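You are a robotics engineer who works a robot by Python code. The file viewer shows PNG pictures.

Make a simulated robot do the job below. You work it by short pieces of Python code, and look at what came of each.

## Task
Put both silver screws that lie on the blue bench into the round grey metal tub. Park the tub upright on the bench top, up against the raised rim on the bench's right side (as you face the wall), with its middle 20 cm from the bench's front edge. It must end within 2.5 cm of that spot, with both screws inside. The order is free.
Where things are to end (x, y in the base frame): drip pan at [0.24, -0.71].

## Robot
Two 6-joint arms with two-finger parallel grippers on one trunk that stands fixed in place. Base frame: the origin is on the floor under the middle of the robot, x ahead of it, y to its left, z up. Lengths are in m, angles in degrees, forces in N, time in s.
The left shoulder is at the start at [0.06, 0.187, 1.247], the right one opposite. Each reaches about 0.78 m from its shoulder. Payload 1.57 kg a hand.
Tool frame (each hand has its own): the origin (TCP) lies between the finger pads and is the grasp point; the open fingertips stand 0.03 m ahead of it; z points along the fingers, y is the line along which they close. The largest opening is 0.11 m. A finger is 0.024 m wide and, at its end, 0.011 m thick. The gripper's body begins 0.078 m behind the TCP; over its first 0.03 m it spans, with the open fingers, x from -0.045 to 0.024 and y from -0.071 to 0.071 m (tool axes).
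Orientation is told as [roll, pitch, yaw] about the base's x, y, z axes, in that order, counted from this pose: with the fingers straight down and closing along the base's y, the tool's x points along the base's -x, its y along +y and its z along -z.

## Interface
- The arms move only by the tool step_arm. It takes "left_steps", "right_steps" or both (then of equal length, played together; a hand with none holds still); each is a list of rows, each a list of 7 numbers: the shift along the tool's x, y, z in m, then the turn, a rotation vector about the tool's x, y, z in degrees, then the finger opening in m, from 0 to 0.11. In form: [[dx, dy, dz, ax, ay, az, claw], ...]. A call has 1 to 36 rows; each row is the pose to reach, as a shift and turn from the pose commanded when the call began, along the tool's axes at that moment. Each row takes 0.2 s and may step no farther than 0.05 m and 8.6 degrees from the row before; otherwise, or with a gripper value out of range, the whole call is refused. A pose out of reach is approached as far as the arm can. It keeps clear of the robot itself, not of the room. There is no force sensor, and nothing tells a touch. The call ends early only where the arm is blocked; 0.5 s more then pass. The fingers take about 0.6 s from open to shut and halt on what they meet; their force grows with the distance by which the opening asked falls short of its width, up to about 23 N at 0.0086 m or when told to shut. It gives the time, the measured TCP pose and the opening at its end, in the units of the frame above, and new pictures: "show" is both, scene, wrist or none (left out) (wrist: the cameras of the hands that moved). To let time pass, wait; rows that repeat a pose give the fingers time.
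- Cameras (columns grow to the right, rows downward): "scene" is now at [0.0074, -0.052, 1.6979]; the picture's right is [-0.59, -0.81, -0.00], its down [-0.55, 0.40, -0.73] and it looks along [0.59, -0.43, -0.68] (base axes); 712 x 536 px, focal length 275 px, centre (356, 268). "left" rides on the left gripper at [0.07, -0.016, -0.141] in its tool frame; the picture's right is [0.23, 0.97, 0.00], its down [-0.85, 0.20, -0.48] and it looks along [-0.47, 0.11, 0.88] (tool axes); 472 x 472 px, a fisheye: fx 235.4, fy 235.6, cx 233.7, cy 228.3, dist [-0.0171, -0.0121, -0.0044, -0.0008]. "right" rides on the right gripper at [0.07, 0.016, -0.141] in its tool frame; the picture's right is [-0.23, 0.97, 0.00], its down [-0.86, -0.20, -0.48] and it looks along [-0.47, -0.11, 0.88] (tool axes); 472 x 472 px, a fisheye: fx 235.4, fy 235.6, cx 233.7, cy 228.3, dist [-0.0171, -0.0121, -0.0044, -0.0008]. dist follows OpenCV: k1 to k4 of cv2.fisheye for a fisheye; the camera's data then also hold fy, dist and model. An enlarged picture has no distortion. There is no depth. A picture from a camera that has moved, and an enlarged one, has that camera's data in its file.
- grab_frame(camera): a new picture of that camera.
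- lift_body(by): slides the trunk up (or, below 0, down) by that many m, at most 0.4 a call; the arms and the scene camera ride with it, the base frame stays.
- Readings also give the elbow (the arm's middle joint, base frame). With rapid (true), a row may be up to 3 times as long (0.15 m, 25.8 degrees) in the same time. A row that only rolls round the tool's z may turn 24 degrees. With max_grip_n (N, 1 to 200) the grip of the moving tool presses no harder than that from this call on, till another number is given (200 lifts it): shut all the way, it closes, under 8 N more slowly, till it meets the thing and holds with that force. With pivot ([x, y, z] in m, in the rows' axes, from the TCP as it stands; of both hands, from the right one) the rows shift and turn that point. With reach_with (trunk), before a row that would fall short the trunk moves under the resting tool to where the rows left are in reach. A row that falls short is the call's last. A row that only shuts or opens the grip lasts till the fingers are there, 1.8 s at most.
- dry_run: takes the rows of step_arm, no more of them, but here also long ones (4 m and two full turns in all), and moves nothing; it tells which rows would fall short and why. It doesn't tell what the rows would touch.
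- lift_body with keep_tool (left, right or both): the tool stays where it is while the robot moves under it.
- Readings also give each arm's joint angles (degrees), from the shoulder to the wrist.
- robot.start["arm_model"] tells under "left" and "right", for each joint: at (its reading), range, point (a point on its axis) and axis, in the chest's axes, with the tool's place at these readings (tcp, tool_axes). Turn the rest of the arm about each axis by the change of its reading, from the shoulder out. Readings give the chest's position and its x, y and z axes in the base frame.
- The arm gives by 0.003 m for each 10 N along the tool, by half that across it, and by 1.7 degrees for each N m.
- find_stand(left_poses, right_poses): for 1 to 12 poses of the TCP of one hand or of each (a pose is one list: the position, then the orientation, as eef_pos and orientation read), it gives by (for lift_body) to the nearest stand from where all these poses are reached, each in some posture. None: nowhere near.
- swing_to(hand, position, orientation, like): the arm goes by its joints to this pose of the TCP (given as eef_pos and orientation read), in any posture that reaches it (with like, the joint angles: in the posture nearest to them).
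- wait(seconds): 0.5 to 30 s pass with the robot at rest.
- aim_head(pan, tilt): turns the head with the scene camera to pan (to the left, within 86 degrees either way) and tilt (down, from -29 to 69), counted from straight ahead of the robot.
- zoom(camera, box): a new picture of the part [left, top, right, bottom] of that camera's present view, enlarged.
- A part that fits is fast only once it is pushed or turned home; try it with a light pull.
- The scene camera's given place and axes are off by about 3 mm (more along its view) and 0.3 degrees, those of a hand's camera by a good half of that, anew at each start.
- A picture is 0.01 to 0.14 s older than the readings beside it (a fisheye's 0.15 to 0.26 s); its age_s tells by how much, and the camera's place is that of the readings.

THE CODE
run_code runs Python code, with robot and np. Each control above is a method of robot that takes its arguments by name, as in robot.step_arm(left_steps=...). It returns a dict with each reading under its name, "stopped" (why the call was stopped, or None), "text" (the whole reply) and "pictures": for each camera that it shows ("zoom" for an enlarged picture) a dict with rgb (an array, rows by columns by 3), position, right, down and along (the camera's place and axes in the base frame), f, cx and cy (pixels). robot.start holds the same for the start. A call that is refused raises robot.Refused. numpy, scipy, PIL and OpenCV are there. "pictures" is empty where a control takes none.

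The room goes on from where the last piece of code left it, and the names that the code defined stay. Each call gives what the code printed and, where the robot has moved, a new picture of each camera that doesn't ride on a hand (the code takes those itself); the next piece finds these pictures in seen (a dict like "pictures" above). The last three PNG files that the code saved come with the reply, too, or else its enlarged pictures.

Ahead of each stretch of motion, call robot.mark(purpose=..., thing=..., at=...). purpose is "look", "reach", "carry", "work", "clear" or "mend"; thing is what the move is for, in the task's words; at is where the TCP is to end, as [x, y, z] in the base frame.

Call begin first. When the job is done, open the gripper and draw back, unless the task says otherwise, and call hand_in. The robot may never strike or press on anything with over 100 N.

Request:
begin()

```text
The code runs in /workdir/runs/start0.
time_s: 0.0
left_eef_pos: [0.4036, -0.0522, 1.1966]
left_orientation: [0.2, 0.0, 0.0]
left_grip_width: 0.11
left_joint angles: [-34.7, 28.7, 0.0, 78.2, 0.0, 73.0, 34.7]
left_elbow: [0.1986, 0.0941, 1.4827]
right_eef_pos: [0.0689, -0.5403, 1.1437]
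right_orientation: [0.1, 0.0, 0.0]
right_grip_width: 0.1102
right_joint angles: [88.8, 19.4, 0.0, 106.0, 0.0, 54.6, -88.8]
right_elbow: [0.0624, -0.3131, 1.5038]
trunk travel left (down, up): [-0.775, 0.215]
chest position: [0.0003, -0.0027, 1.2468]
chest axes: [[1.0, 0.0002, -0.0002], [-0.0002, 1.0, 0.0016], [0.0002, -0.0016, 1.0]]
head pan, tilt: [-36.3, 42.6]
at 0 s; pictures: scene
```

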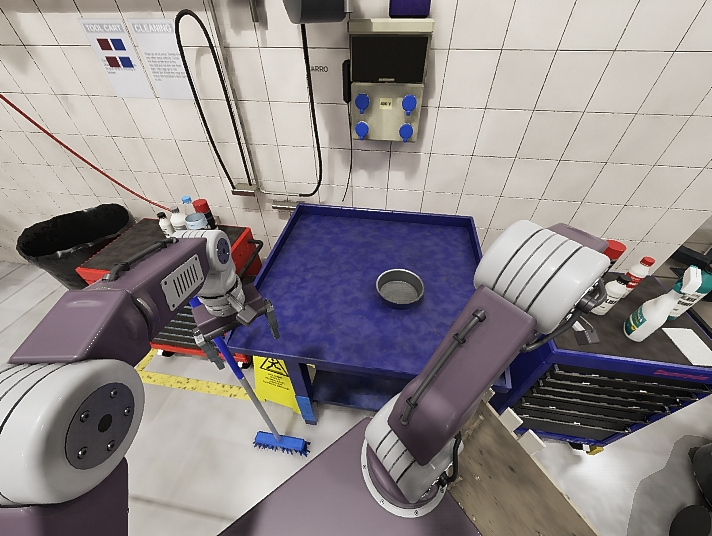

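```python
import pprint
s=robot.start
print(s.keys())
for k,v in s.items():
    if k!='pictures': print(k, v)
for k,v in s['pictures'].items():
    print(k,{a:b for a,b in v.items() if a!='rgb'})
from PIL import Image
def save(p,name):
    Image.fromarray(p['rgb']).save(name)
z=robot.zoom(camera='scene',box=[230,180,530,420])
print(z['pictures'].keys()); print({a:(b if a!='rgb' else b.shape) for a,b in z['pictures']['zoom'].items()})
save(z['pictures']['zoom'],'z0.png')
l=robot.grab_frame(camera='left'); save(l['pictures']['left'],'l0.png')
r=robot.grab_frame(camera='right'); save(r['pictures']['right'],'r0.png')
print({a:b for a,b in r['pictures']['right'].items() if a!='rgb'})
```

```text
dict_keys(['stopped', 'text', 'time_s', 'left_eef_pos', 'left_orientation', 'left_grip_width', 'left_joint angles', 'left_elbow', 'right_eef_pos', 'right_orientation', 'right_grip_width', 'right_joint angles', 'right_elbow', 'trunk travel left (down, up)', 'chest position', 'chest axes', 'head pan, tilt', 'pictures', 'arm_model'])
stopped None
text time_s: 0.0
left_eef_pos: [0.4036, -0.0522, 1.1966]
left_orientation: [0.2, 0.0, 0.0]
left_grip_width: 0.11
left_joint angles: [-34.7, 28.7, 0.0, 78.2, 0.0, 73.0, 34.7]
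left_elbow: [0.1986, 0.0941, 1.4827]
right_eef_pos: [0.0689, -0.5403, 1.1437]
right_orientation: [0.1, 0.0, 0.0]
right_grip_width: 0.1102
right_joint angles: [88.8, 19.4, 0.0, 106.0, 0.0, 54.6, -88.8]
right_elbow: [0.0624, -0.3131, 1.5038]
trunk travel left (down, up): [-0.775, 0.215]
chest position: [0.0003, -0.0027, 1.2468]
chest axes: [[1.0, 0.0002, -0.0002], [-0.0002, 1.0, 0.0016], [0.0002, -0.0016, 1.0]]
head pan, tilt: [-36.3, 42.6]
time_s 0.0
left_eef_pos [0.4036, -0.0522, 1.1966]
left_orientation [0.2, 0.0, 0.0]
left_grip_width 0.11
left_joint angles [-34.7, 28.7, 0.0, 78.2, 0.0, 73.0, 34.7]
left_elbow [0.1986, 0.0941, 1.4827]
right_eef_pos [0.0689, -0.5403, 1.1437]
right_orientation [0.1, 0.0, 0.0]
right_grip_width 0.1102
right_joint angles [88.8, 19.4, 0.0, 106.0, 0.0, 54.6, -88.8]
right_elbow [0.0624, -0.3131, 1.5038]
trunk travel left (down, up) [-0.775, 0.215]
chest position [0.0003, -0.0027, 1.2468]
chest axes [[1.0, 0.0002, -0.0002], [-0.0002, 1.0, 0.0016], [0.0002, -0.0016, 1.0]]
head pan, tilt [-36.3, 42.6]
arm_model {'left': {'at': [-34.69, 28.74, 0.0, 78.19, 0.0, 73.04, 34.72], 'range': [[-129.0, 129.0], [-18.0, 155.0], [0.0, 0.0], [2.0, 147.0], [-164.0, 164.0], [-55.0, 115.0], [-172.0, 172.0]], 'point': [[0.0598, 0.1892, -0.1], [0.0598, 0.1894, 0.0], [0.0936, 0.1661, 0.0752], [0.1967, 0.0949, 0.2347], [0.268, 0.0456, 0.2433], [0.4024, -0.0475, 0.1937], [0.4025, -0.0476, 0.1237]], 'axis': [[-0.0002, 0.0016, 1.0], [0.5692, 0.8222, -0.0012], [0.0, 0.0, 0.0], [0.5692, 0.8222, -0.0012], [-0.7866, 0.545, 0.2902], [0.5692, 0.8222, -0.0012], [-0.0007, 0.002, 1.0]], 'slides': [False, False, False, False, False, False, False], 'tcp': [0.4026, -0.048, -0.0493], 'tool_axes': [[-1.0, -0.0006, -0.0007], [-0.0005, 1.0, -0.002], [0.0007, -0.002, -1.0]]}, 'right': {'at':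 [88.8, 19.39, 0.0, 105.96, -0.01, 54.63, -88.8], 'range': [[-129.0, 129.0], [-18.0, 155.0], [0.0, 0.0], [2.0, 147.0], [-164.0, 164.0], [-55.0, 115.0], [-172.0, 172.0]], 'point': [[0.0598, -0.1855, -0.0994], [0.0598, -0.1853, 0.0006], [0.0603, -0.2137, 0.0815], [0.0624, -0.3112, 0.2593], [0.0641, -0.3961, 0.2401], [0.0671, -0.5357, 0.1415], [0.0671, -0.5358, 0.0715]], 'axis': [[0.0002, -0.0016, -1.0], [0.9998, 0.0209, 0.0002], [0.0, 0.0, 0.0], [0.9998, 0.0209, 0.0002], [0.0171, -0.8165, -0.5771], [0.9998, 0.0209, 0.0001], [0.0001, -0.0021, -1.0]], 'slides': [False, False, False, False, False, False, False], 'tcp': [0.0671, -0.5362, -0.1015], 'tool_axes': [[-1.0, -0.0001, -0.0001], [-0.0001, 1.0, -0.0021], [0.0001, -0.0021, -1.0]]}}
scene {'position': array([ 0.0074, -0.052 ,  1.6979]), 'right': array([-0.5918, -0.8061, -0.0012]), 'down': array([-0.5461,  0.402 , -0.735 ]), 'along': array([ 0.593 , -0.4343, -0.6781]), 'f': 275.1, 'cx': 356.0, 'cy': 268.0, 'age_s': 0.086}
right {'position': array([-0.0018, -0.5244,  1.2838]), 'right': array([ 2.284e-01,  9.736e-01, -3.000e-04]), 'down': array([ 0.8556, -0.2005,  0.4774]), 'along': array([ 0.4647, -0.1092, -0.8787]), 'f': 235.4, 'cx': 233.7, 'cy': 228.3, 'fy': 235.6, 'dist': array([-0.0171, -0.0121, -0.0044, -0.0008]), 'model': 'fisheye', 'age_s': 0.214}
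left {'position': array([ 0.3331, -0.067 ,  1.3393]), 'right': array([-0.2265,  0.974 ,  0.001 ]), 'down': array([0.8548, 0.1983, 0.4796]), 'along': array([ 0.467 ,  0.1095, -0.8775]), 'f': 235.4, 'cx': 233.7, 'cy': 228.3, 'fy': 235.6, 'dist': array([-0.0171, -0.0121, -0.0044, -0.0008]), 'model': 'fisheye', 'age_s': 0.241}
dict_keys(['zoom'])
{'position': array([ 0.0074, -0.052 ,  1.6979]), 'right': array([-0.5918, -0.8061, -0.0012]), 'down': array([-0.5461,  0.402 , -0.735 ]), 'along': array([ 0.593 , -0.4343, -0.6781]), 'f': 614.4, 'cx': 302.4, 'cy': 196.5, 'age_s': 0.086, 'rgb': (536, 712, 3)}
{'position': array([-0.0018, -0.5244,  1.2838]), 'right': array([ 2.284e-01,  9.736e-01, -3.000e-04]), 'down': array([ 0.8556, -0.2005,  0.4774]), 'along': array([ 0.4647, -0.1092, -0.8787]), 'f': 235.4, 'cx': 233.7, 'cy': 228.3, 'fy': 235.6, 'dist': array([-0.0171, -0.0121, -0.0044, -0.0008]), 'model': 'fisheye', 'age_s': 0.214}
at 0 s; pictures: z0.png, l0.png, r0.png
```

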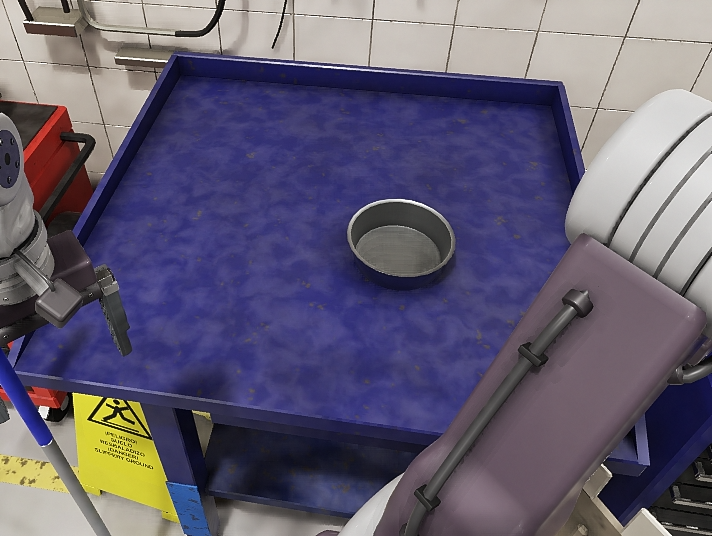

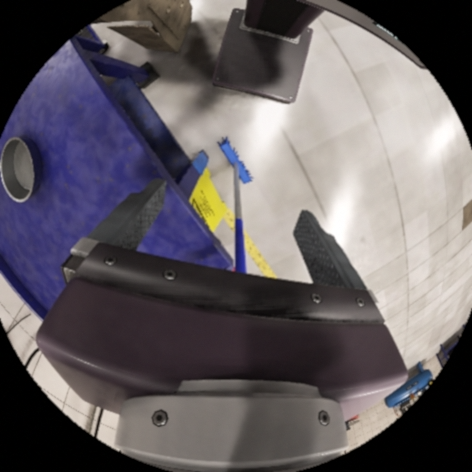

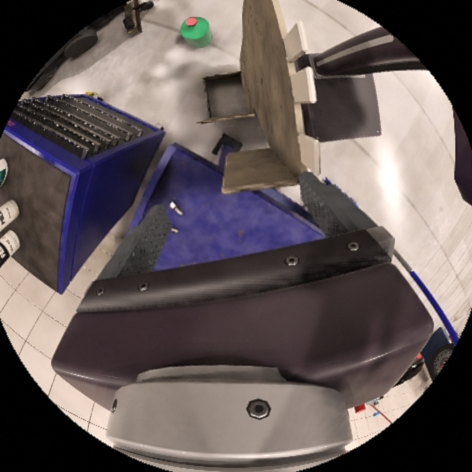

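```python
z=robot.zoom(camera='right',box=[120,130,260,270]); zr=z['pictures']['zoom']; save(zr,'z1.png'); print({a:(b if a!='rgb' else b.shape) for a,b in zr.items()})
z=robot.zoom(camera='right',box=[100,80,380,360]); zr2=z['pictures']['zoom']; save(zr2,'z2.png'); print({a:(b if a!='rgb' else b.shape) for a,b in zr2.items()})
z=robot.zoom(camera='scene',box=[350,250,450,325]); zt=z['pictures']['zoom']; save(zt,'z3.png'); print({a:(b if a!='rgb' else b.shape) for a,b in zt.items()})
```

```text
{'position': array([-0.0018, -0.5244,  1.2838]), 'right': array([ 2.284e-01,  9.736e-01, -3.000e-04]), 'down': array([ 0.8556, -0.2005,  0.4774]), 'along': array([ 0.4647, -0.1092, -0.8787]), 'f': 685.2, 'cx': 389.7, 'cy': 336.9, 'age_s': 0.214, 'rgb': (472, 472, 3)}
{'position': array([-0.0018, -0.5244,  1.2838]), 'right': array([ 2.284e-01,  9.736e-01, -3.000e-04]), 'down': array([ 0.8556, -0.2005,  0.4774]), 'along': array([ 0.4647, -0.1092, -0.8787]), 'f': 279.5, 'cx': 220.4, 'cy': 255.9, 'age_s': 0.214, 'rgb': (472, 472, 3)}
{'position': array([ 0.0074, -0.052 ,  1.6979]), 'right': array([-0.5918, -0.8061, -0.0012]), 'down': array([-0.5461,  0.402 , -0.735 ]), 'along': array([ 0.593 , -0.4343, -0.6781]), 'f': 1958.6, 'cx': 42.7, 'cy': 129.2, 'age_s': 0.086, 'rgb': (536, 712, 3)}
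at 0 s; pictures: z1.png, z2.png, z3.png
```

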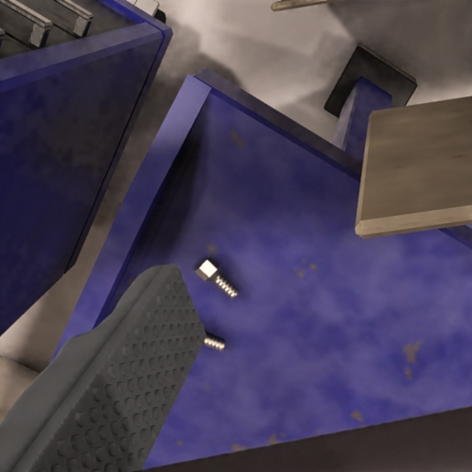

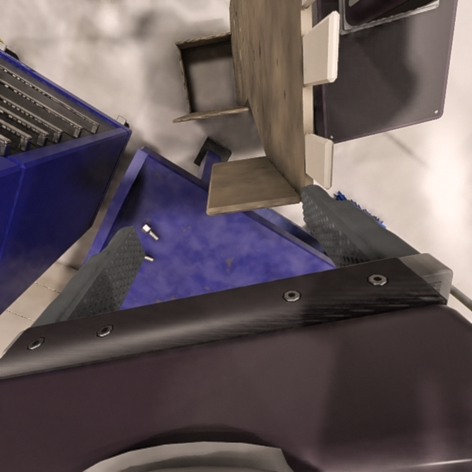

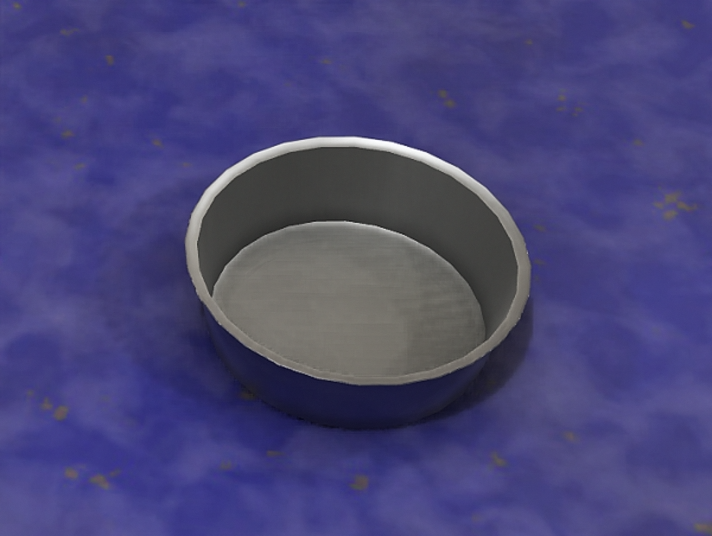

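```python
def info(p): return {a:(b if a!='rgb' else b.shape) for a,b in p.items()}
z=robot.zoom(camera='left',box=[0,110,110,220]); zl=z['pictures']['zoom']; save(zl,'z1.png'); print(info(zl))
z=robot.zoom(camera='scene',box=[440,320,600,440]); zc=z['pictures']['zoom']; save(zc,'z2.png'); print(info(zc))
z=robot.zoom(camera='left',box=[30,0,230,200]); zl2=z['pictures']['zoom']; save(zl2,'z3.png'); print(info(zl2))
```

```text
{'position': array([ 0.3331, -0.067 ,  1.3393]), 'right': array([-0.2265,  0.974 ,  0.001 ]), 'down': array([0.8548, 0.1983, 0.4796]), 'along': array([ 0.467 ,  0.1095, -0.8775]), 'f': 224.2, 'cx': 480.6, 'cy': 480.6, 'age_s': 0.241, 'rgb': (472, 472, 3)}
{'position': array([ 0.0074, -0.052 ,  1.6979]), 'right': array([-0.5918, -0.8061, -0.0012]), 'down': array([-0.5461,  0.402 , -0.735 ]), 'along': array([ 0.593 , -0.4343, -0.6781]), 'f': 1224.1, 'cx': -373.8, 'cy': -230.4, 'age_s': 0.086, 'rgb': (536, 712, 3)}
{'position': array([ 0.3331, -0.067 ,  1.3393]), 'right': array([-0.2265,  0.974 ,  0.001 ]), 'down': array([0.8548, 0.1983, 0.4796]), 'along': array([ 0.467 ,  0.1095, -0.8775]), 'f': 221.7, 'cx': 475.2, 'cy': 475.2, 'age_s': 0.241, 'rgb': (472, 472, 3)}
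at 0 s; pictures: z1.png, z2.png, z3.png
```

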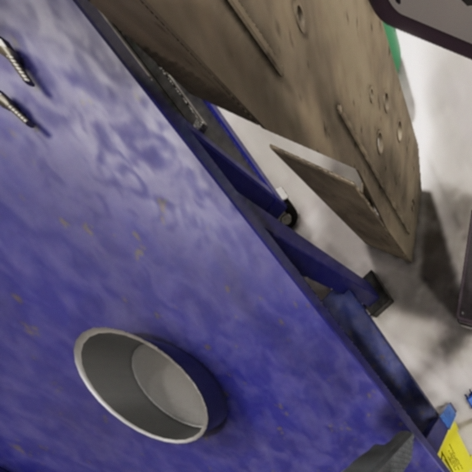

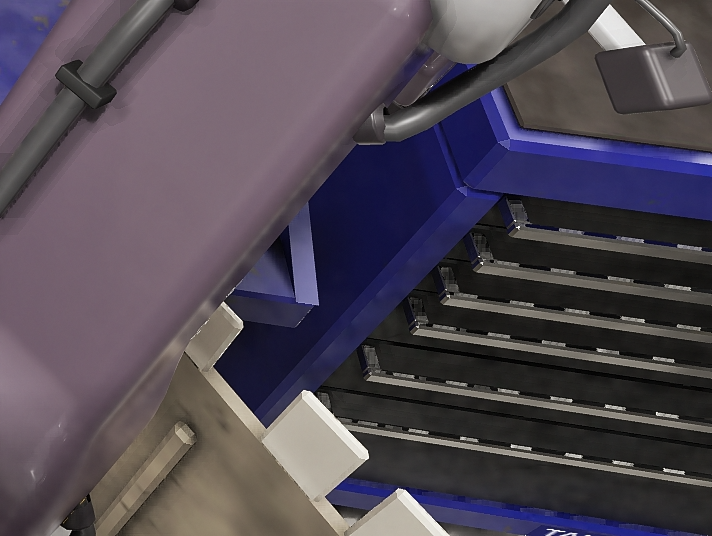

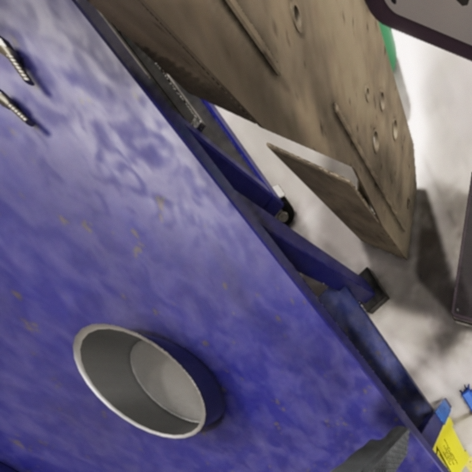

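```python
import cv2
def ray(p,u,v):
    if p.get('model')=='fisheye':
        K=np.array([[p['f'],0,p['cx']],[0,p['fy'],p['cy']],[0,0,1]])
        x=(u-p['cx'])/p['f']; y=(v-p['cy'])/p['fy']; rd=np.hypot(x,y); th=rd; k=p['dist']
        for _ in range(20):
            th=th-(th*(1+k[0]*th**2+k[1]*th**4+k[2]*th**6+k[3]*th**8)-rd)/(1+3*k[0]*th**2+5*k[1]*th**4+7*k[2]*th**6+9*k[3]*th**8)
        d=np.array([x/rd*np.sin(th),y/rd*np.sin(th),np.cos(th)])
    else:
        d=np.array([(u-p['cx'])/p['f'],(v-p['cy'])/p['f'],1.0])
    w=d[0]*np.array(p['right'])+d[1]*np.array(p['down'])+d[2]*np.array(p['along'])
    return np.array(p['position']),w/np.linalg.norm(w)
def proj(p,X):
    d=np.array(X)-p['position']; c=np.array([d@p['right'],d@p['down'],d@p['along']])
    if p.get('model')=='fisheye':
        r=np.hypot(c[0],c[1]); th=np.arctan2(r,c[2]); k=p['dist']
        td=th*(1+k[0]*th**2+k[1]*th**4+k[2]*th**6+k[3]*th**8)
        return np.array([p['cx']+p['f']*td*c[0]/r,p['cy']+p['fy']*td*c[1]/r])
    return np.array([p['cx']+p['f']*c[0]/c[2],p['cy']+p['f']*c[1]/c[2]])
def onz(p,u,v,z):
    o,d=ray(p,u,v); return o+d*(z-o[2])/d[2]
def tri(*obs):
    A=np.zeros((3,3));b=np.zeros(3);R=[]
    for p,u,v in obs:
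        o,d=ray(p,u,v); M=np.eye(3)-np.outer(d,d); A+=M; b+=M@o; R.append((o,M))
    X=np.linalg.solve(A,b)
    return X,[round(float(np.linalg.norm(M@(X-o))),4) for o,M in R]
np.set_printoptions(precision=4,suppress=True)
z0=robot.zoom(camera='scene',box=[230,180,530,420])['pictures']['zoom']
print('screw1 tip',tri((zr,236,295),(zl,32,83)))
print('screw2 tip',tri((zr,223,347),(zl,29,122)))
print('corner rim top outer',tri((zr,187,75),(zc,318,304)))
print('corner rim top inner',tri((zr,211,86),(zc,296,303)))
print('tub ',tri((zt,358,260),(zl,142,385)))
big=cv2.resize(zl['rgb'],None,fx=2,fy=2,interpolation=cv2.INTER_CUBIC); Image.fromarray(big).save('z1.png')
big=cv2.resize(zr['rgb'],None,fx=2,fy=2,interpolation=cv2.INTER_CUBIC); Image.fromarray(big).save('z2.png')
```

```text
screw1 tip (array([ 0.1676, -0.6723,  0.8604]), [0.0011, 0.0011])
screw2 tip (array([ 0.2036, -0.6944,  0.8618]), [0.0014, 0.0014])
corner rim top outer (array([ 0.0254, -0.6533,  0.8568]), [0.001, 0.001])
corner rim top inner (array([ 0.0345, -0.6417,  0.8568]), [0.0009, 0.0009])
tub  (array([ 0.5056, -0.6314,  0.9151]), [0.0016, 0.0016])
at 0 s; pictures: z1.png, z2.png
```

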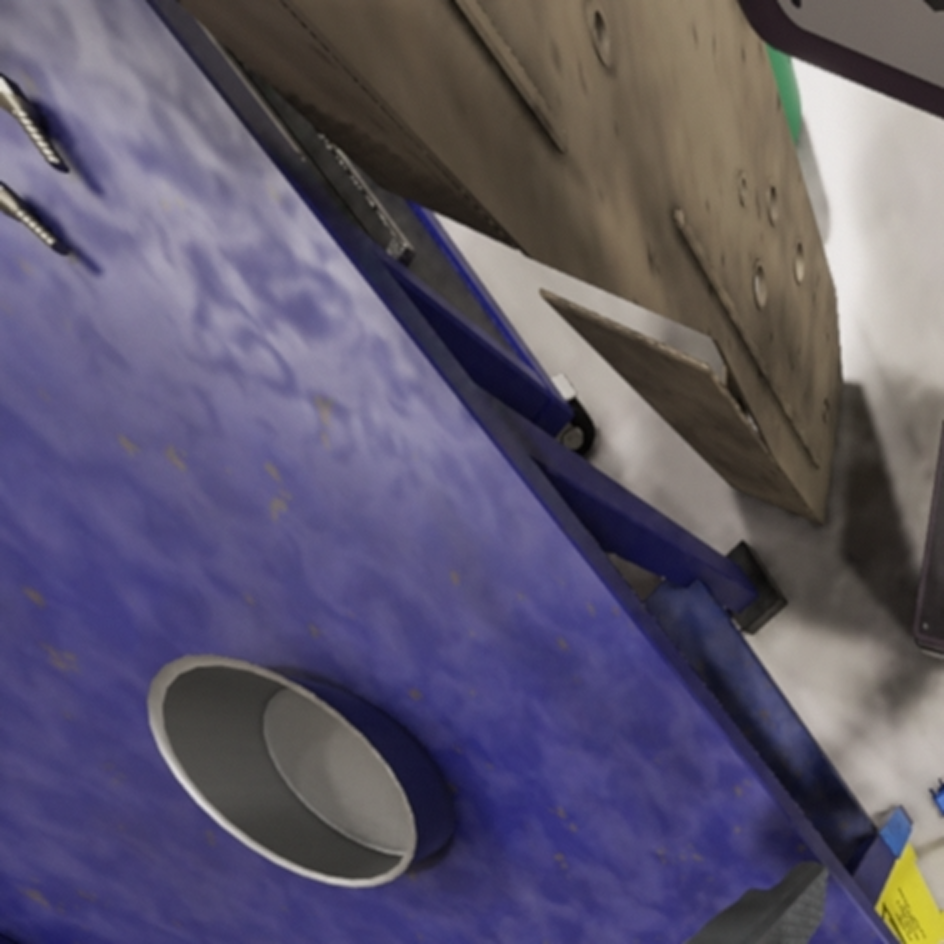

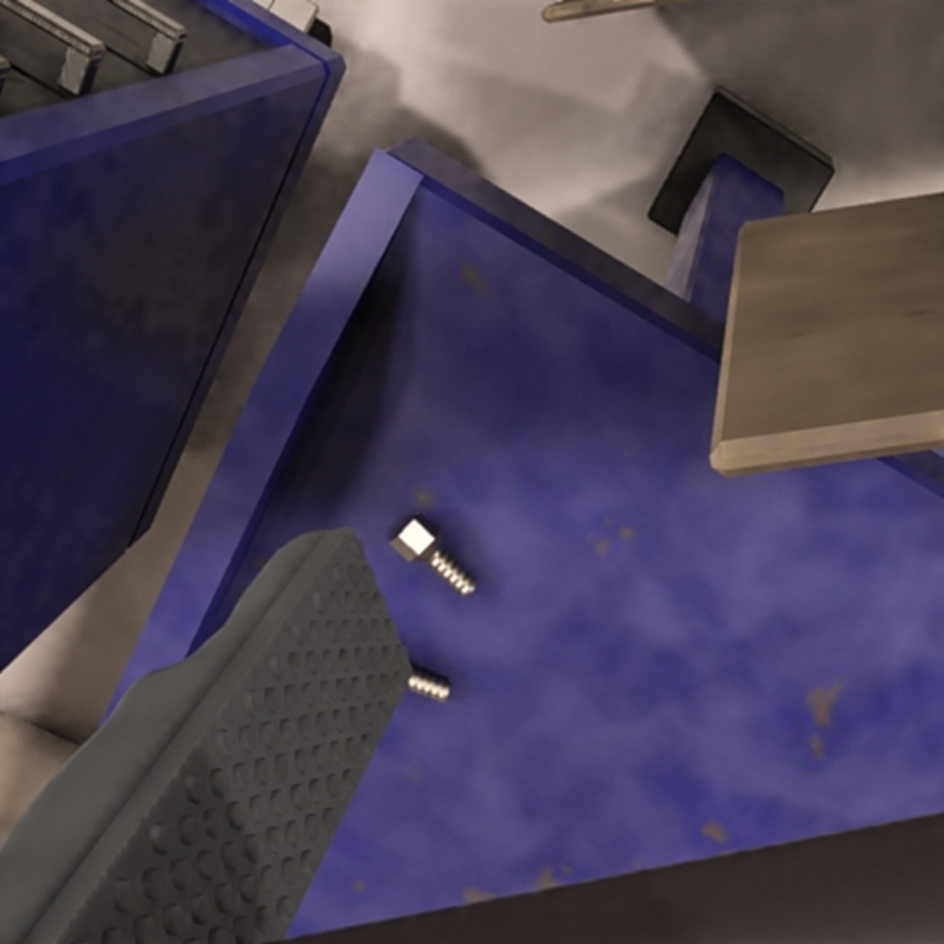

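```python
z=robot.zoom(camera='right',box=[200,0,400,200]); zw=z['pictures']['zoom']; print(info(zw))
Image.fromarray(cv2.resize(zw['rgb'],None,fx=2,fy=2,interpolation=cv2.INTER_CUBIC)).save('z1.png')
z=robot.zoom(camera='scene',box=[400,350,650,536]); zs=z['pictures']['zoom']; save(zs,'z2.png'); print(info(zs))
l0=robot.grab_frame(camera='left')['pictures']['left']
Image.fromarray(cv2.resize(l0['rgb'][0:236,0:330],None,fx=3,fy=3,interpolation=cv2.INTER_CUBIC)).save('z3.png')
```

```text
{'position': array([-0.0018, -0.5244,  1.2838]), 'right': array([ 0.2284,  0.9736, -0.0003]), 'down': array([ 0.8556, -0.2005,  0.4774]), 'along': array([ 0.4647, -0.1092, -0.8787]), 'f': 198.3, 'cx': 46.7, 'cy': 424.9, 'age_s': 0.214, 'rgb': (472, 472, 3)}
{'position': array([ 0.0074, -0.052 ,  1.6979]), 'right': array([-0.5918, -0.8061, -0.0012]), 'down': array([-0.5461,  0.402 , -0.735 ]), 'along': array([ 0.593 , -0.4343, -0.6781]), 'f': 783.4, 'cx': -125.3, 'cy': -227.3, 'age_s': 0.086, 'rgb': (536, 712, 3)}
at 0 s; pictures: z1.png, z2.png, z3.png
```

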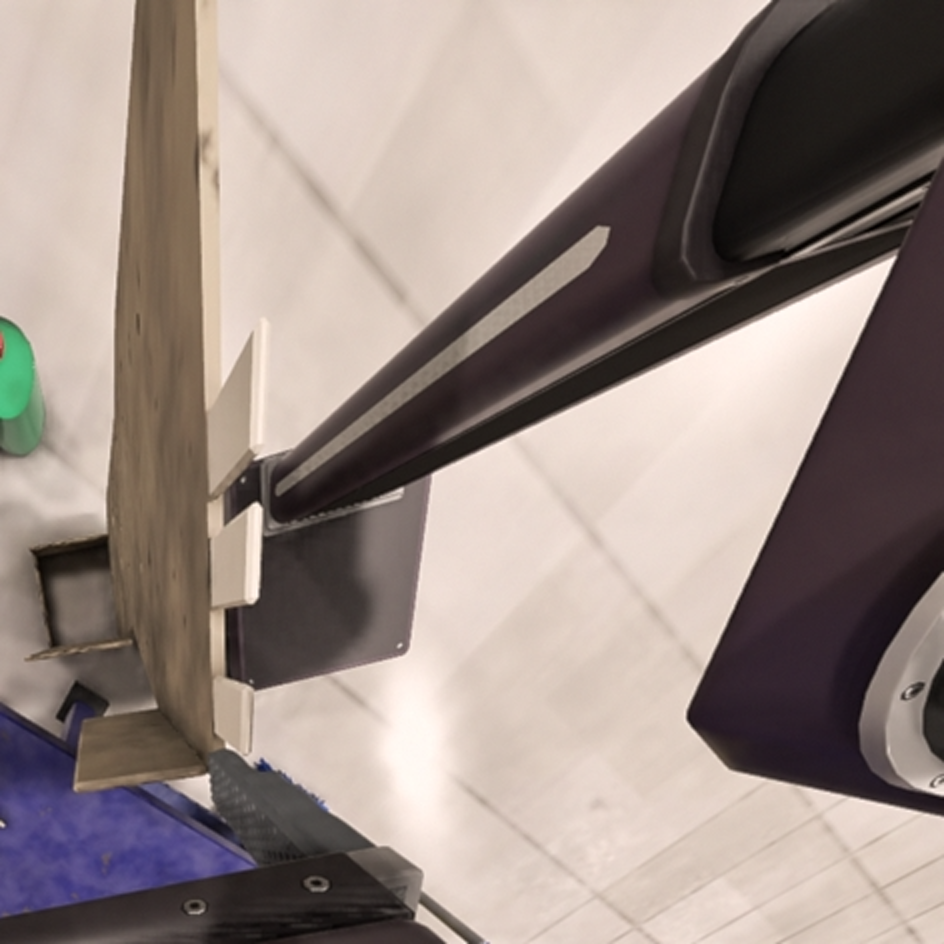

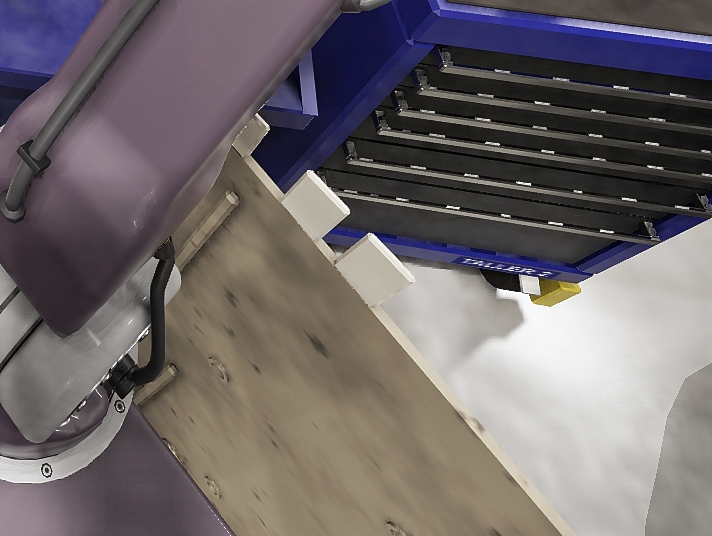

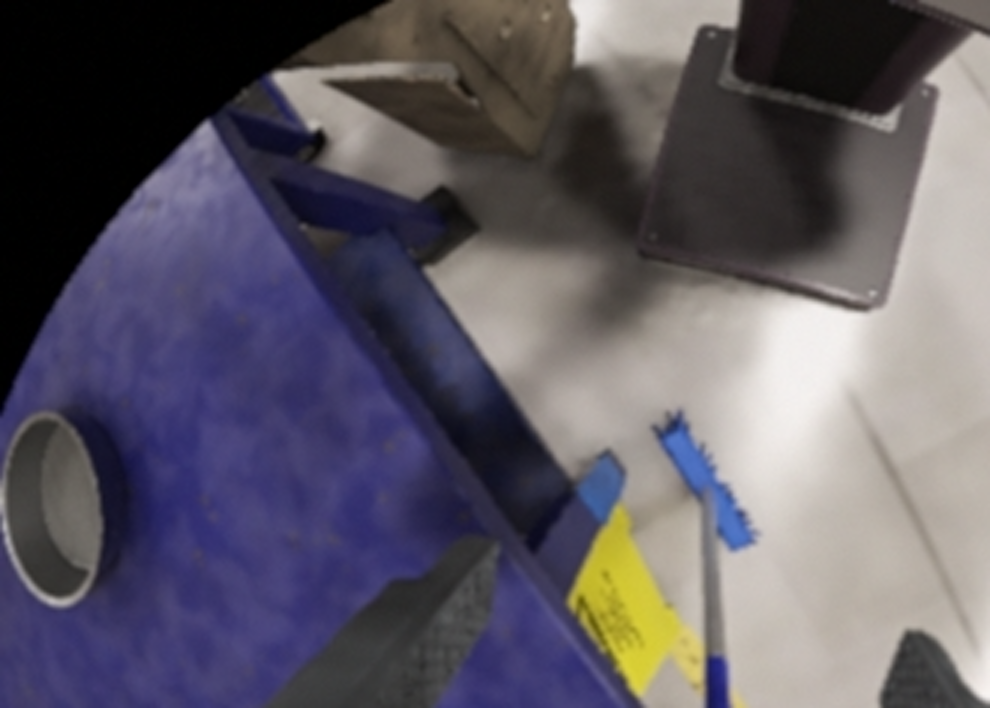

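```python
print(tri((zs,311,170),(zw,128,301.5)))
print(tri((zs,350,212),(zw,129,251.5)))
print(tri((zs,371,233),(zw,131,222.5)))
print(tri((zs,415,281),(zw,132.5,160)))
print(tri((zs,270,128),(zw,125,342.5)))
for z in (0.9,0.95,0.98,1.0):
    print(z,'side panel',onz(zr,357,232,z),onz(zr,370,112,z),onz(zw,38,395,z),onz(zw,103,385,z))
ZB=0.856
print('front edge', [onz(z0,*p,ZB) for p in [(20,373),(200,398),(440,433),(648,463)]])
print('front edge r', [onz(zr,*p,ZB) for p in [(211,88),(358,180),(470,247)]])
print('back', [onz(z0,*p,ZB) for p in [(180,75),(553,105)]])
# tub circle fit
from scipy.optimize import least_squares
ot=[(187,250),(200,200),(240,162),(290,143),(345,137),(400,143),(450,163),(500,200),(525,240),(531,275),(520,315),(480,358),(420,380),(370,385),(300,373),(240,342),(200,295)]
ol=[(150,700),(160,670),(190,655),(250,662),(310,690),(370,743),(405,795),(417,840),(405,872),(370,885),(300,877),(240,843),(190,790),(155,735)]
def res(q):
    r=[]
    for u,v in ot: r.append(np.linalg.norm(onz(zt,u,v,q[2])[:2]-q[:2])-q[3])
    for u,v in ol: r.append(np.linalg.norm(onz(zl,u/2-.25,v/2-.25,q[2])[:2]-q[:2])-q[3])
    return r
f=least_squares(res,[0.5,-0.63,0.915,0.08]); print(f.x,np.std(f.fun))
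TUB=f.x.copy()
ib=[(214,295),(240,250),(290,226),(340,221),(400,232),(450,264),(480,305),(485,335)]
def res2(q): return [np.linalg.norm(onz(zt,u,v,q[0])[:2]-TUB[:2])-q[1] for u,v in ib]
f=least_squares(res2,[0.86,0.07]); print(f.x,np.std(f.fun))
ob=[(205,325),(240,385),(300,418),(360,428),(420,421),(470,390)]
def res2(q): return [np.linalg.norm(onz(zt,u,v,q[0])[:2]-TUB[:2])-q[1] for u,v in ob[1:]]
f=least_squares(res2,[0.86,0.07]); print(f.x,np.std(f.fun))
```

```text
(array([ 0.0011, -0.4521,  1.0788]), [0.0016, 0.0016])
(array([-0.0329, -0.4493,  1.0767]), [0.0009, 0.0009])
(array([-0.0494, -0.4476,  1.0777]), [0.0006, 0.0006])
(array([-0.0828, -0.4447,  1.075 ]), [0.0012, 0.0012])
(array([ 0.0362, -0.4558,  1.0776]), [0.0002, 0.0002])
0.9 side panel [ 0.1284 -0.5748  0.9   ] [ 0.0639 -0.5509  0.9   ] [ 0.1297 -0.5735  0.9   ] [ 0.1389 -0.4427  0.9   ]
0.95 side panel [ 0.1114 -0.5682  0.95  ] [ 0.0554 -0.5474  0.95  ] [ 0.1125 -0.5671  0.95  ] [ 0.1206 -0.4533  0.95  ]
0.98 side panel [ 0.1012 -0.5643  0.98  ] [ 0.0502 -0.5453  0.98  ] [ 0.1023 -0.5633  0.98  ] [ 0.1096 -0.4597  0.98  ]
1.0 side panel [ 0.0945 -0.5617  1.    ] [ 0.0468 -0.544   1.    ] [ 0.0954 -0.5607  1.    ] [ 0.1022 -0.464   1.    ]
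front edge [array([ 0.6782, -0.003 ,  0.856 ]), array([ 0.477, -0.206,  0.856]), array([ 0.2266, -0.4549,  0.856 ]), array([ 0.027, -0.654,  0.856])]
front edge r [array([ 0.0366, -0.6424,  0.856 ]), array([ 0.11  , -0.5713,  0.856 ]), array([ 0.1705, -0.5102,  0.856 ])]
back [array([ 1.3021, -0.6104,  0.856 ]), array([ 0.6478, -1.2694,  0.856 ])]
[ 0.5162 -0.6393  0.9089  0.096 ] 0.0038827726499437694
[0.8516 0.0785] 0.001973158769662945
[0.8588 0.0871] 0.000795736009822995
at 0 s; pictures: none, as the robot has not moved
```

```python
def Z(cam,box,name=None,sc=2):
    p=robot.zoom(camera=cam,box=box)['pictures']['zoom']
    if sc!=1:
        p=dict(p); p['rgb']=cv2.resize(p['rgb'],None,fx=sc,fy=sc,interpolation=cv2.INTER_CUBIC)
        p['f']*=sc; p['cx']=p['cx']*sc+(sc-1)/2; p['cy']=p['cy']*sc+(sc-1)/2
    if name: save(p,name)
    return p
a0=Z('right',[145,185,205,245],'z1.png'); print(info(a0))
b0=Z('scene',[270,190,380,273],'z2.png',1); print(info(b0))
c0=Z('scene',[400,195,510,278],'z3.png',1); print(info(c0))
```

```text
{'position': array([-0.0018, -0.5244,  1.2838]), 'right': array([ 0.2284,  0.9736, -0.0003]), 'down': array([ 0.8556, -0.2005,  0.4774]), 'along': array([ 0.4647, -0.1092, -0.8787]), 'f': 3376.4, 'cx': 1358.7, 'cy': 676.5, 'age_s': 0.214, 'rgb': (944, 944, 3)}
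{'position': array([ 0.0074, -0.052 ,  1.6979]), 'right': array([-0.5918, -0.8061, -0.0012]), 'down': array([-0.5461,  0.402 , -0.735 ]), 'along': array([ 0.593 , -0.4343, -0.6781]), 'f': 1776.5, 'cx': 556.2, 'cy': 503.7, 'age_s': 0.086, 'rgb': (536, 712, 3)}
{'position': array([ 0.0074, -0.052 ,  1.6979]), 'right': array([-0.5918, -0.8061, -0.0012]), 'down': array([-0.5461,  0.402 , -0.735 ]), 'along': array([ 0.593 , -0.4343, -0.6781]), 'f': 1776.5, 'cx': -283.3, 'cy': 471.4, 'age_s': 0.086, 'rgb': (536, 712, 3)}
at 0 s; pictures: z1.png, z2.png, z3.png
```

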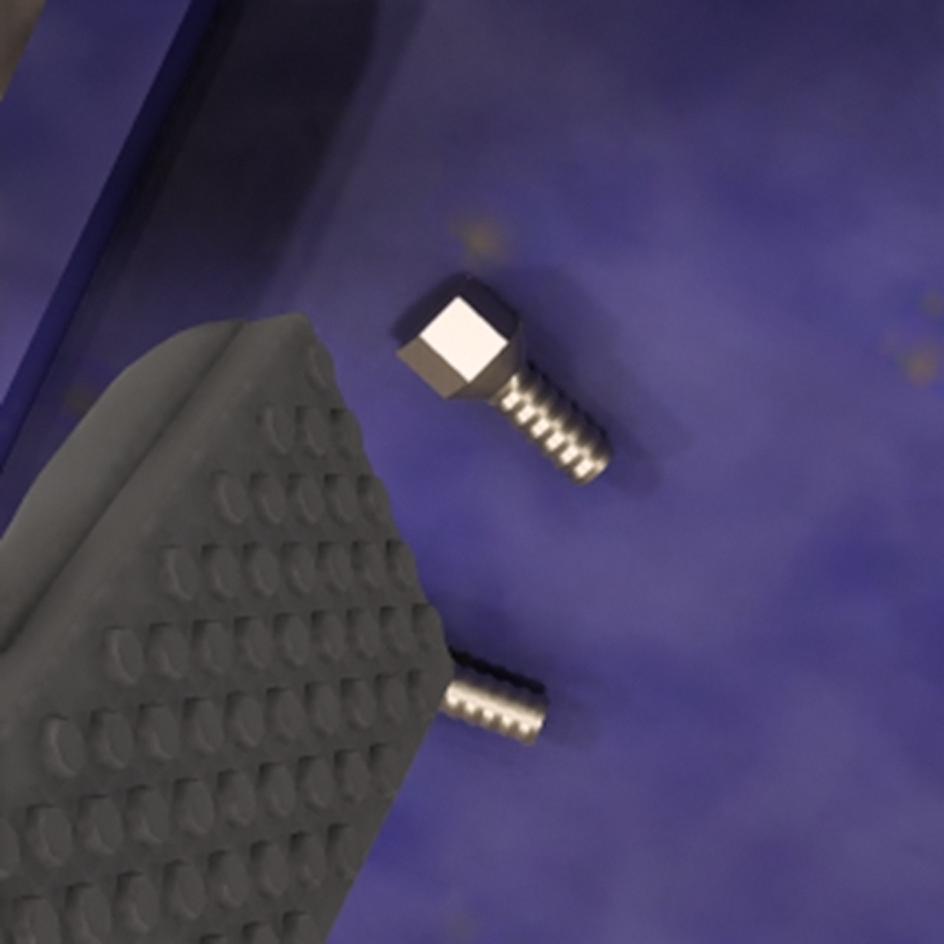

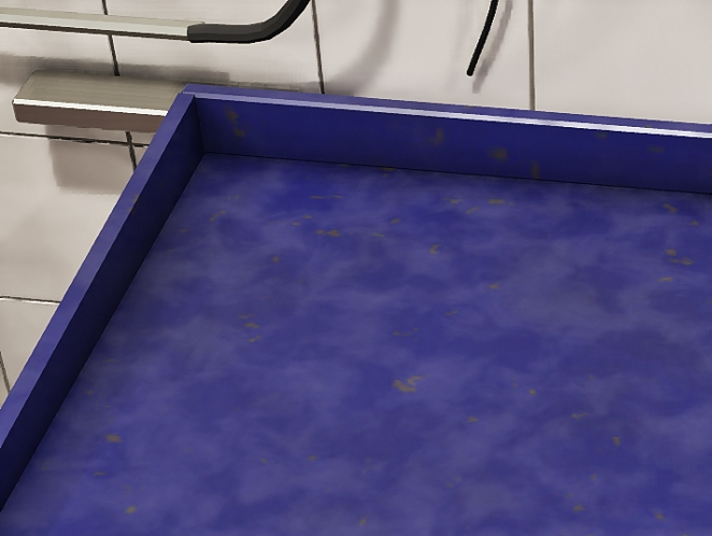

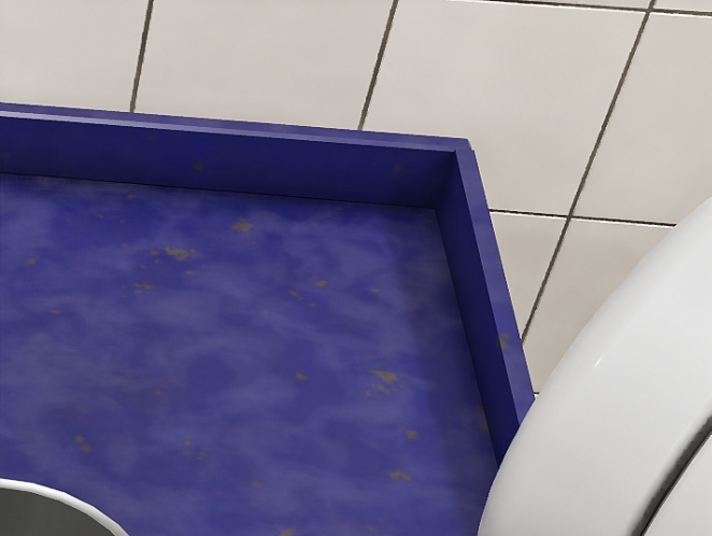

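```python
from scipy.spatial.transform import Rotation as Rot, Slerp
N=np.array([1,-1,0])/2**.5; RT=np.array([-1,-1,0])/2**.5
def bn(X): return np.array([X@N,X@RT,X[2]])
print('head1',onz(a0,458,338,0.864),'tip1',onz(a0,597,468,0.860),'neck',onz(a0,510,385,0.862))
print('head w',onz(a0,398,352,0.864),onz(a0,468,277,0.864))
print('s2',onz(a0,455,682,0.862),onz(a0,541,720,0.860))
cb=onz(c0,436,208,ZB); print('corner bottom',cb,bn(cb), bn(onz(c0,497,460,ZB)))
for z in (0.9,0.92,0.93,0.94): print(z,bn(onz(c0,455,151,z)),bn(onz(c0,520,420,z)))
print('front',bn(np.array([0.0366,-0.6424,0.856])),bn(np.array([0.6782,-0.003,0.856])),'target',bn(np.array([0.24,-0.71,0.856])))
# rim profile from right cam: inner top edge assuming plane r=0.429
def onr(p,u,v,r):
    o,d=ray(p,u,v); return o+d*(r-o@RT)/(d@RT)
for uv in [(211,88),(180,150),(155,200),(130,255),(95,328)]: print(bn(onr(zr,*uv,0.429)))
R0=np.diag([-1.,1,-1])
def Rof(o): return Rot.from_euler('xyz',o,degrees=True).as_matrix()@R0
def oof(R): return Rot.from_matrix(R@R0).as_euler('xyz',degrees=True)
def Ryt(yaw,tx=0,ty=0):
    # yaw, then lean the fingers toward tool +x by tx and toward tool +y by ty (deg)
    R=Rof([0,0,yaw]); return R@Rot.from_rotvec(np.radians([-ty,tx,0])).as_matrix()
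AM=s['arm_model']['right']
def fk(q,chest=np.array(s['chest position']),ax=np.array(s['chest axes'])):
    T=np.eye(4); pts=[]
    for i in range(7):
        p=np.array(AM['point'][i]); a=np.array(AM['axis'][i]); pts.append((T@np.r_[p,1])[:3])
        if np.linalg.norm(a)<.5: continue
        R=Rot.from_rotvec(a/np.linalg.norm(a)*np.radians(q[i]-AM['at'][i])).as_matrix()
        M=np.eye(4); M[:3,:3]=R; M[:3,3]=p-R@p; T=T@M
    tcp=(T@np.r_[AM['tcp'],1])[:3]; Rt=T[:3,:3]@np.array(AM['tool_axes']).T
    return chest+ax.T@tcp, ax.T@Rt, [chest+ax.T@p for p in pts]
def ik(P,R,q0=None):
    q0=np.array(AM['at'] if q0 is None else q0,float); idx=[0,1,3,4,5,6]
    def r(x):
        q=q0.copy(); q[idx]=x; p,Rr,_=fk(q)
        return np.r_[(p-P)*10,Rot.from_matrix(Rr@R.T).as_rotvec()]
    lo=np.array(AM['range'])[idx,0]; hi=np.array(AM['range'])[idx,1]; lo[2]=14
    f=least_squares(r,np.clip(q0[idx],lo+.01,hi-.01),bounds=(lo,hi)); q=q0.copy(); q[idx]=f.x
    return q,np.linalg.norm(f.fun)
print(fk(AM['at'])[:2])
for P,R in [((0.155,-0.685,0.886),Ryt(41,0)),((0.155,-0.685,0.886),Ryt(41,10)),((0.2,-0.712,0.886),Ryt(69,12)),((0.48,-0.605,0.895),Ryt(45,0,-25)),((0.478,-0.557,0.9),Ryt(25,0,-10)),((0.24,-0.618,0.9),Ryt(0,0,-10))]:
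    q,e=ik(np.array(P),R); pts=fk(q)[2]; print(P,np.round(q,0),round(e,4),'elbow',pts[3],'wrist',pts[5])
```

```text
head1 [ 0.1423 -0.6825  0.864 ] tip1 [ 0.1664 -0.6721  0.86  ] neck [ 0.1511 -0.6788  0.862 ]
head w [ 0.1424 -0.691   0.864 ] [ 0.1343 -0.6781  0.864 ]
s2 [ 0.1928 -0.7022  0.862 ] [ 0.2024 -0.6932  0.86  ]
corner bottom [ 0.6494 -1.2644  0.856 ] [1.3533 0.4349 0.856 ] [1.038  0.4329 0.856 ]
0.9 [1.3722 0.441  0.9   ] [1.0304 0.4343 0.9   ]
0.92 [1.3388 0.4307 0.92  ] [1.0056 0.4242 0.92  ]
0.93 [1.3222 0.4256 0.93  ] [0.9932 0.4191 0.93  ]
0.94 [1.3055 0.4205 0.94  ] [0.9809 0.4141 0.94  ]
front [0.4801 0.4284 0.856 ] [ 0.4817 -0.4774  0.856 ] target [0.6718 0.3323 0.856 ]
[0.4813 0.429  0.8516]
[0.5226 0.429  0.8587]
[0.5576 0.429  0.8648]
[0.6025 0.429  0.8616]
[0.6644 0.429  0.8648]
(array([ 0.0675, -0.5387,  1.1444]), array([[-1.    , -0.0003, -0.0001],
       [-0.0003,  1.    , -0.0005],
       [ 0.0001, -0.0005, -1.    ]]))
(0.155, -0.685, 0.886) [  79.   81.    0.   47.   -0.   52. -120.] 0.0 elbow [ 0.1141 -0.4704  1.2577] wrist [ 0.155 -0.685  1.129]
(0.155, -0.685, 0.886) [  75.   77.    0.   59.  -14.   41. -106.] 0.0 elbow [ 0.1346 -0.4639  1.2807] wrist [ 0.1869 -0.6573  1.1253]
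(0.2, -0.712, 0.886) [  72.   81.    0.   49.  -11.   42. -133.] 0.0 elbow [ 0.1505 -0.4609  1.2584] wrist [ 0.2181 -0.6648  1.1237]
(0.48, -0.605, 0.895) [ 45.  79.   0.  56.  -0.  20. -90.] 0.0 elbow [ 0.2639 -0.39    1.2683] wrist [ 0.4074 -0.5324  1.1152]
(0.478, -0.557, 0.9) [ 40.  84.   0.  38.  -6.  49. -61.] 0.0 elbow [ 0.2818 -0.3713  1.2429] wrist [ 0.4602 -0.5187  1.1393]
(0.24, -0.618, 0.9) [ 65.  65.   0.  85. -12.  21. -55.] 0.0 elbow [ 0.1747 -0.435   1.3399] wrist [ 0.24   -0.5758  1.1393]
at 0 s; pictures: none, as the robot has not moved
```

```python
CMD={'P':np.array(s['right_eef_pos']),'R':Rof(s['right_orientation']),'g':0.11}
def rows_from(poses):
    P0,Rc=CMD['P'],CMD['R']; rows=[]
    for P,R,g in poses:
        rows.append([*(Rc.T@(P-P0)),*np.degrees(Rot.from_matrix(Rc.T@R).as_rotvec()),g])
    return [[float(x) for x in r] for r in rows]
def bez(C,t):
    C=[np.array(c,float) for c in C]
    while len(C)>1: C=[(1-t)*a+t*b for a,b in zip(C[:-1],C[1:])]
    return C[0]
def curve(P0,R0_,g0,ctrl,R1,g1,vmax=0.042,wmax=7.5,rwin=(0,1),gwin=(0,1),nmin=2):
    # Bezier from P0 through control points, eased; turn and grip change spread over windows of the way
    C=[P0]+list(ctrl); ts=np.linspace(0,1,400); pts=np.array([bez(C,t) for t in ts])
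    L=np.r_[0,np.cumsum(np.linalg.norm(np.diff(pts,axis=0),axis=1))]; sl=Slerp([0,1],Rot.from_matrix([R0_,R1]))
    for n in range(nmin,60):
        u=np.arange(1,n+1)/n; e=0.45*u+0.55*(3*u**2-2*u**3); out=[]
        for x in e:
            P=np.array([np.interp(x*L[-1],L,pts[:,k]) for k in range(3)]) if L[-1]>1e-9 else P0.copy()
            a=np.clip((x-rwin[0])/(rwin[1]-rwin[0]),0,1); b=np.clip((x-gwin[0])/(gwin[1]-gwin[0]),0,1)
            out.append((P,sl(a).as_matrix(),g0+(g1-g0)*b))
        prev=[(P0,R0_,g0)]+out
        if all(np.linalg.norm(a[0]-b[0])<=vmax and np.degrees(Rot.from_matrix(a[1].T@b[1]).magnitude())<=wmax for a,b in zip(prev[:-1],prev[1:])): return out
def go(poses,**kw):
    r=robot.step_arm(right_steps=rows_from(poses),**kw)
    CMD['P'],CMD['R'],CMD['g']=poses[-1]
    Pm=np.array(r['right_eef_pos']); Rm=Rof(r['right_orientation'])
    print('t',r['time_s'],'stopped',r['stopped'],'pos',Pm,'err',Pm-CMD['P'],'rot err',np.degrees(Rot.from_matrix(CMD['R'].T@Rm).as_rotvec()),'grip',r['right_grip_width'],'q',r['right_joint angles'],'chest',r['chest position'])
    return r
def tcp_from_tip(T,R): return np.array(T)-0.03*R[:,2]
R1=Ryt(24,8)
T1=np.array([0.1445,-0.6815,ZB+0.002])
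Ppre=tcp_from_tip(T1,R1)-0.06*R1[:,2]
path=curve(CMD['P'],CMD['R'],0.11,[[0.16,-0.675,1.14],[Ppre[0]+0.012,Ppre[1]-0.004,1.08],Ppre],R1,0.036,rwin=(0,.8),gwin=(0,.6))
for P,R,g in path: print(P,oof(R),round(g,3))
print(robot.dry_run(right_steps=rows_from(path))['text'])
# gripper body width from the hand camera
r0=robot.grab_frame(camera='right')['pictures']['right']
for uv in [(52,362),(433,328),(78,312),(393,237),(62,385)]:
    o,d=ray(r0,*uv); o=CMD['R'].T@(o-CMD['P']); d=CMD['R'].T@d; print(uv,o+d*(0.024-o[0])/d[0])
```

```text
[ 0.0794 -0.5558  1.143 ] [-0.0245  0.5956  1.8089] 0.103
[ 0.0945 -0.5779  1.1407] [-0.1705  1.4577  4.4069] 0.092
[ 0.1129 -0.6048  1.1351] [-0.2961  2.5241  7.5963] 0.079
[ 0.1326 -0.6335  1.1225] [-0.3662  3.7288 11.1818] 0.064
[ 0.1496 -0.6581  1.0977] [-0.3582  5.0019 14.9695] 0.048
[ 0.1583 -0.6716  1.0623] [-0.2655  6.2717 18.7656] 0.036
[ 0.1603 -0.6763  1.0256] [-0.0994  7.4671 22.3748] 0.036
[ 0.1593 -0.6772  0.9926] [ 0.  8. 24.] 0.036
[ 0.1575 -0.6769  0.9658] [ 0.  8. 24.] 0.036
[ 0.1559 -0.6764  0.9471] [ 0.  8. 24.] 0.036
every row is in reach
(52, 362) [ 0.024  -0.0565 -0.1184]
(433, 328) [ 0.024   0.0528 -0.1203]
(78, 312) [ 0.024  -0.0561 -0.0932]
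(393, 237) [ 0.024   0.0619 -0.0819]
(62, 385) [ 0.024  -0.0462 -0.1259]
at 0 s; pictures: scene
```

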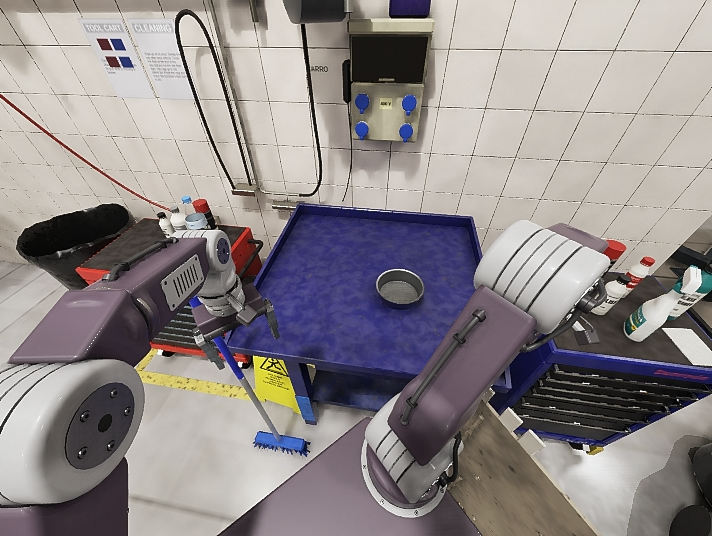

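```python
robot.mark(purpose='reach',thing='first silver screw',at=[float(x) for x in tcp_from_tip(T1,R1)])
r=go(path)
w1=robot.grab_frame(camera='right')['pictures']['right']
Image.fromarray(cv2.resize(w1['rgb'],None,fx=2,fy=2,interpolation=cv2.INTER_CUBIC)).save('z1.png')
print(proj(w1,[0.1423,-0.6825,0.864]),proj(w1,[0.183,-0.711,0.864]))
a1=Z('right',[150,130,290,270],'z2.png'); print(info(a1))
```

```text
t 2.5 stopped None pos [ 0.1567 -0.675   0.948 ] err [0.0008 0.0014 0.0009] rot err [ 0.0725 -0.1998  0.1983] grip 0.0359 q [75.1, 66.9, 0.0, 63.6, -10.4, 48.5, -92.0] chest [0.0013, -0.0043, 1.2467]
[233.4193 180.2292] [199.7669 212.836 ]
{'position': array([ 0.1034, -0.6811,  1.0988]), 'right': array([-0.1868,  0.9817, -0.0356]), 'down': array([0.9155, 0.187 , 0.3561]), 'along': array([ 0.3562,  0.0339, -0.9338]), 'f': 1429.0, 'cx': 570.9, 'cy': 673.1, 'age_s': 0.211, 'rgb': (944, 944, 3)}
at 2 s; pictures: scene, z1.png, z2.png
```

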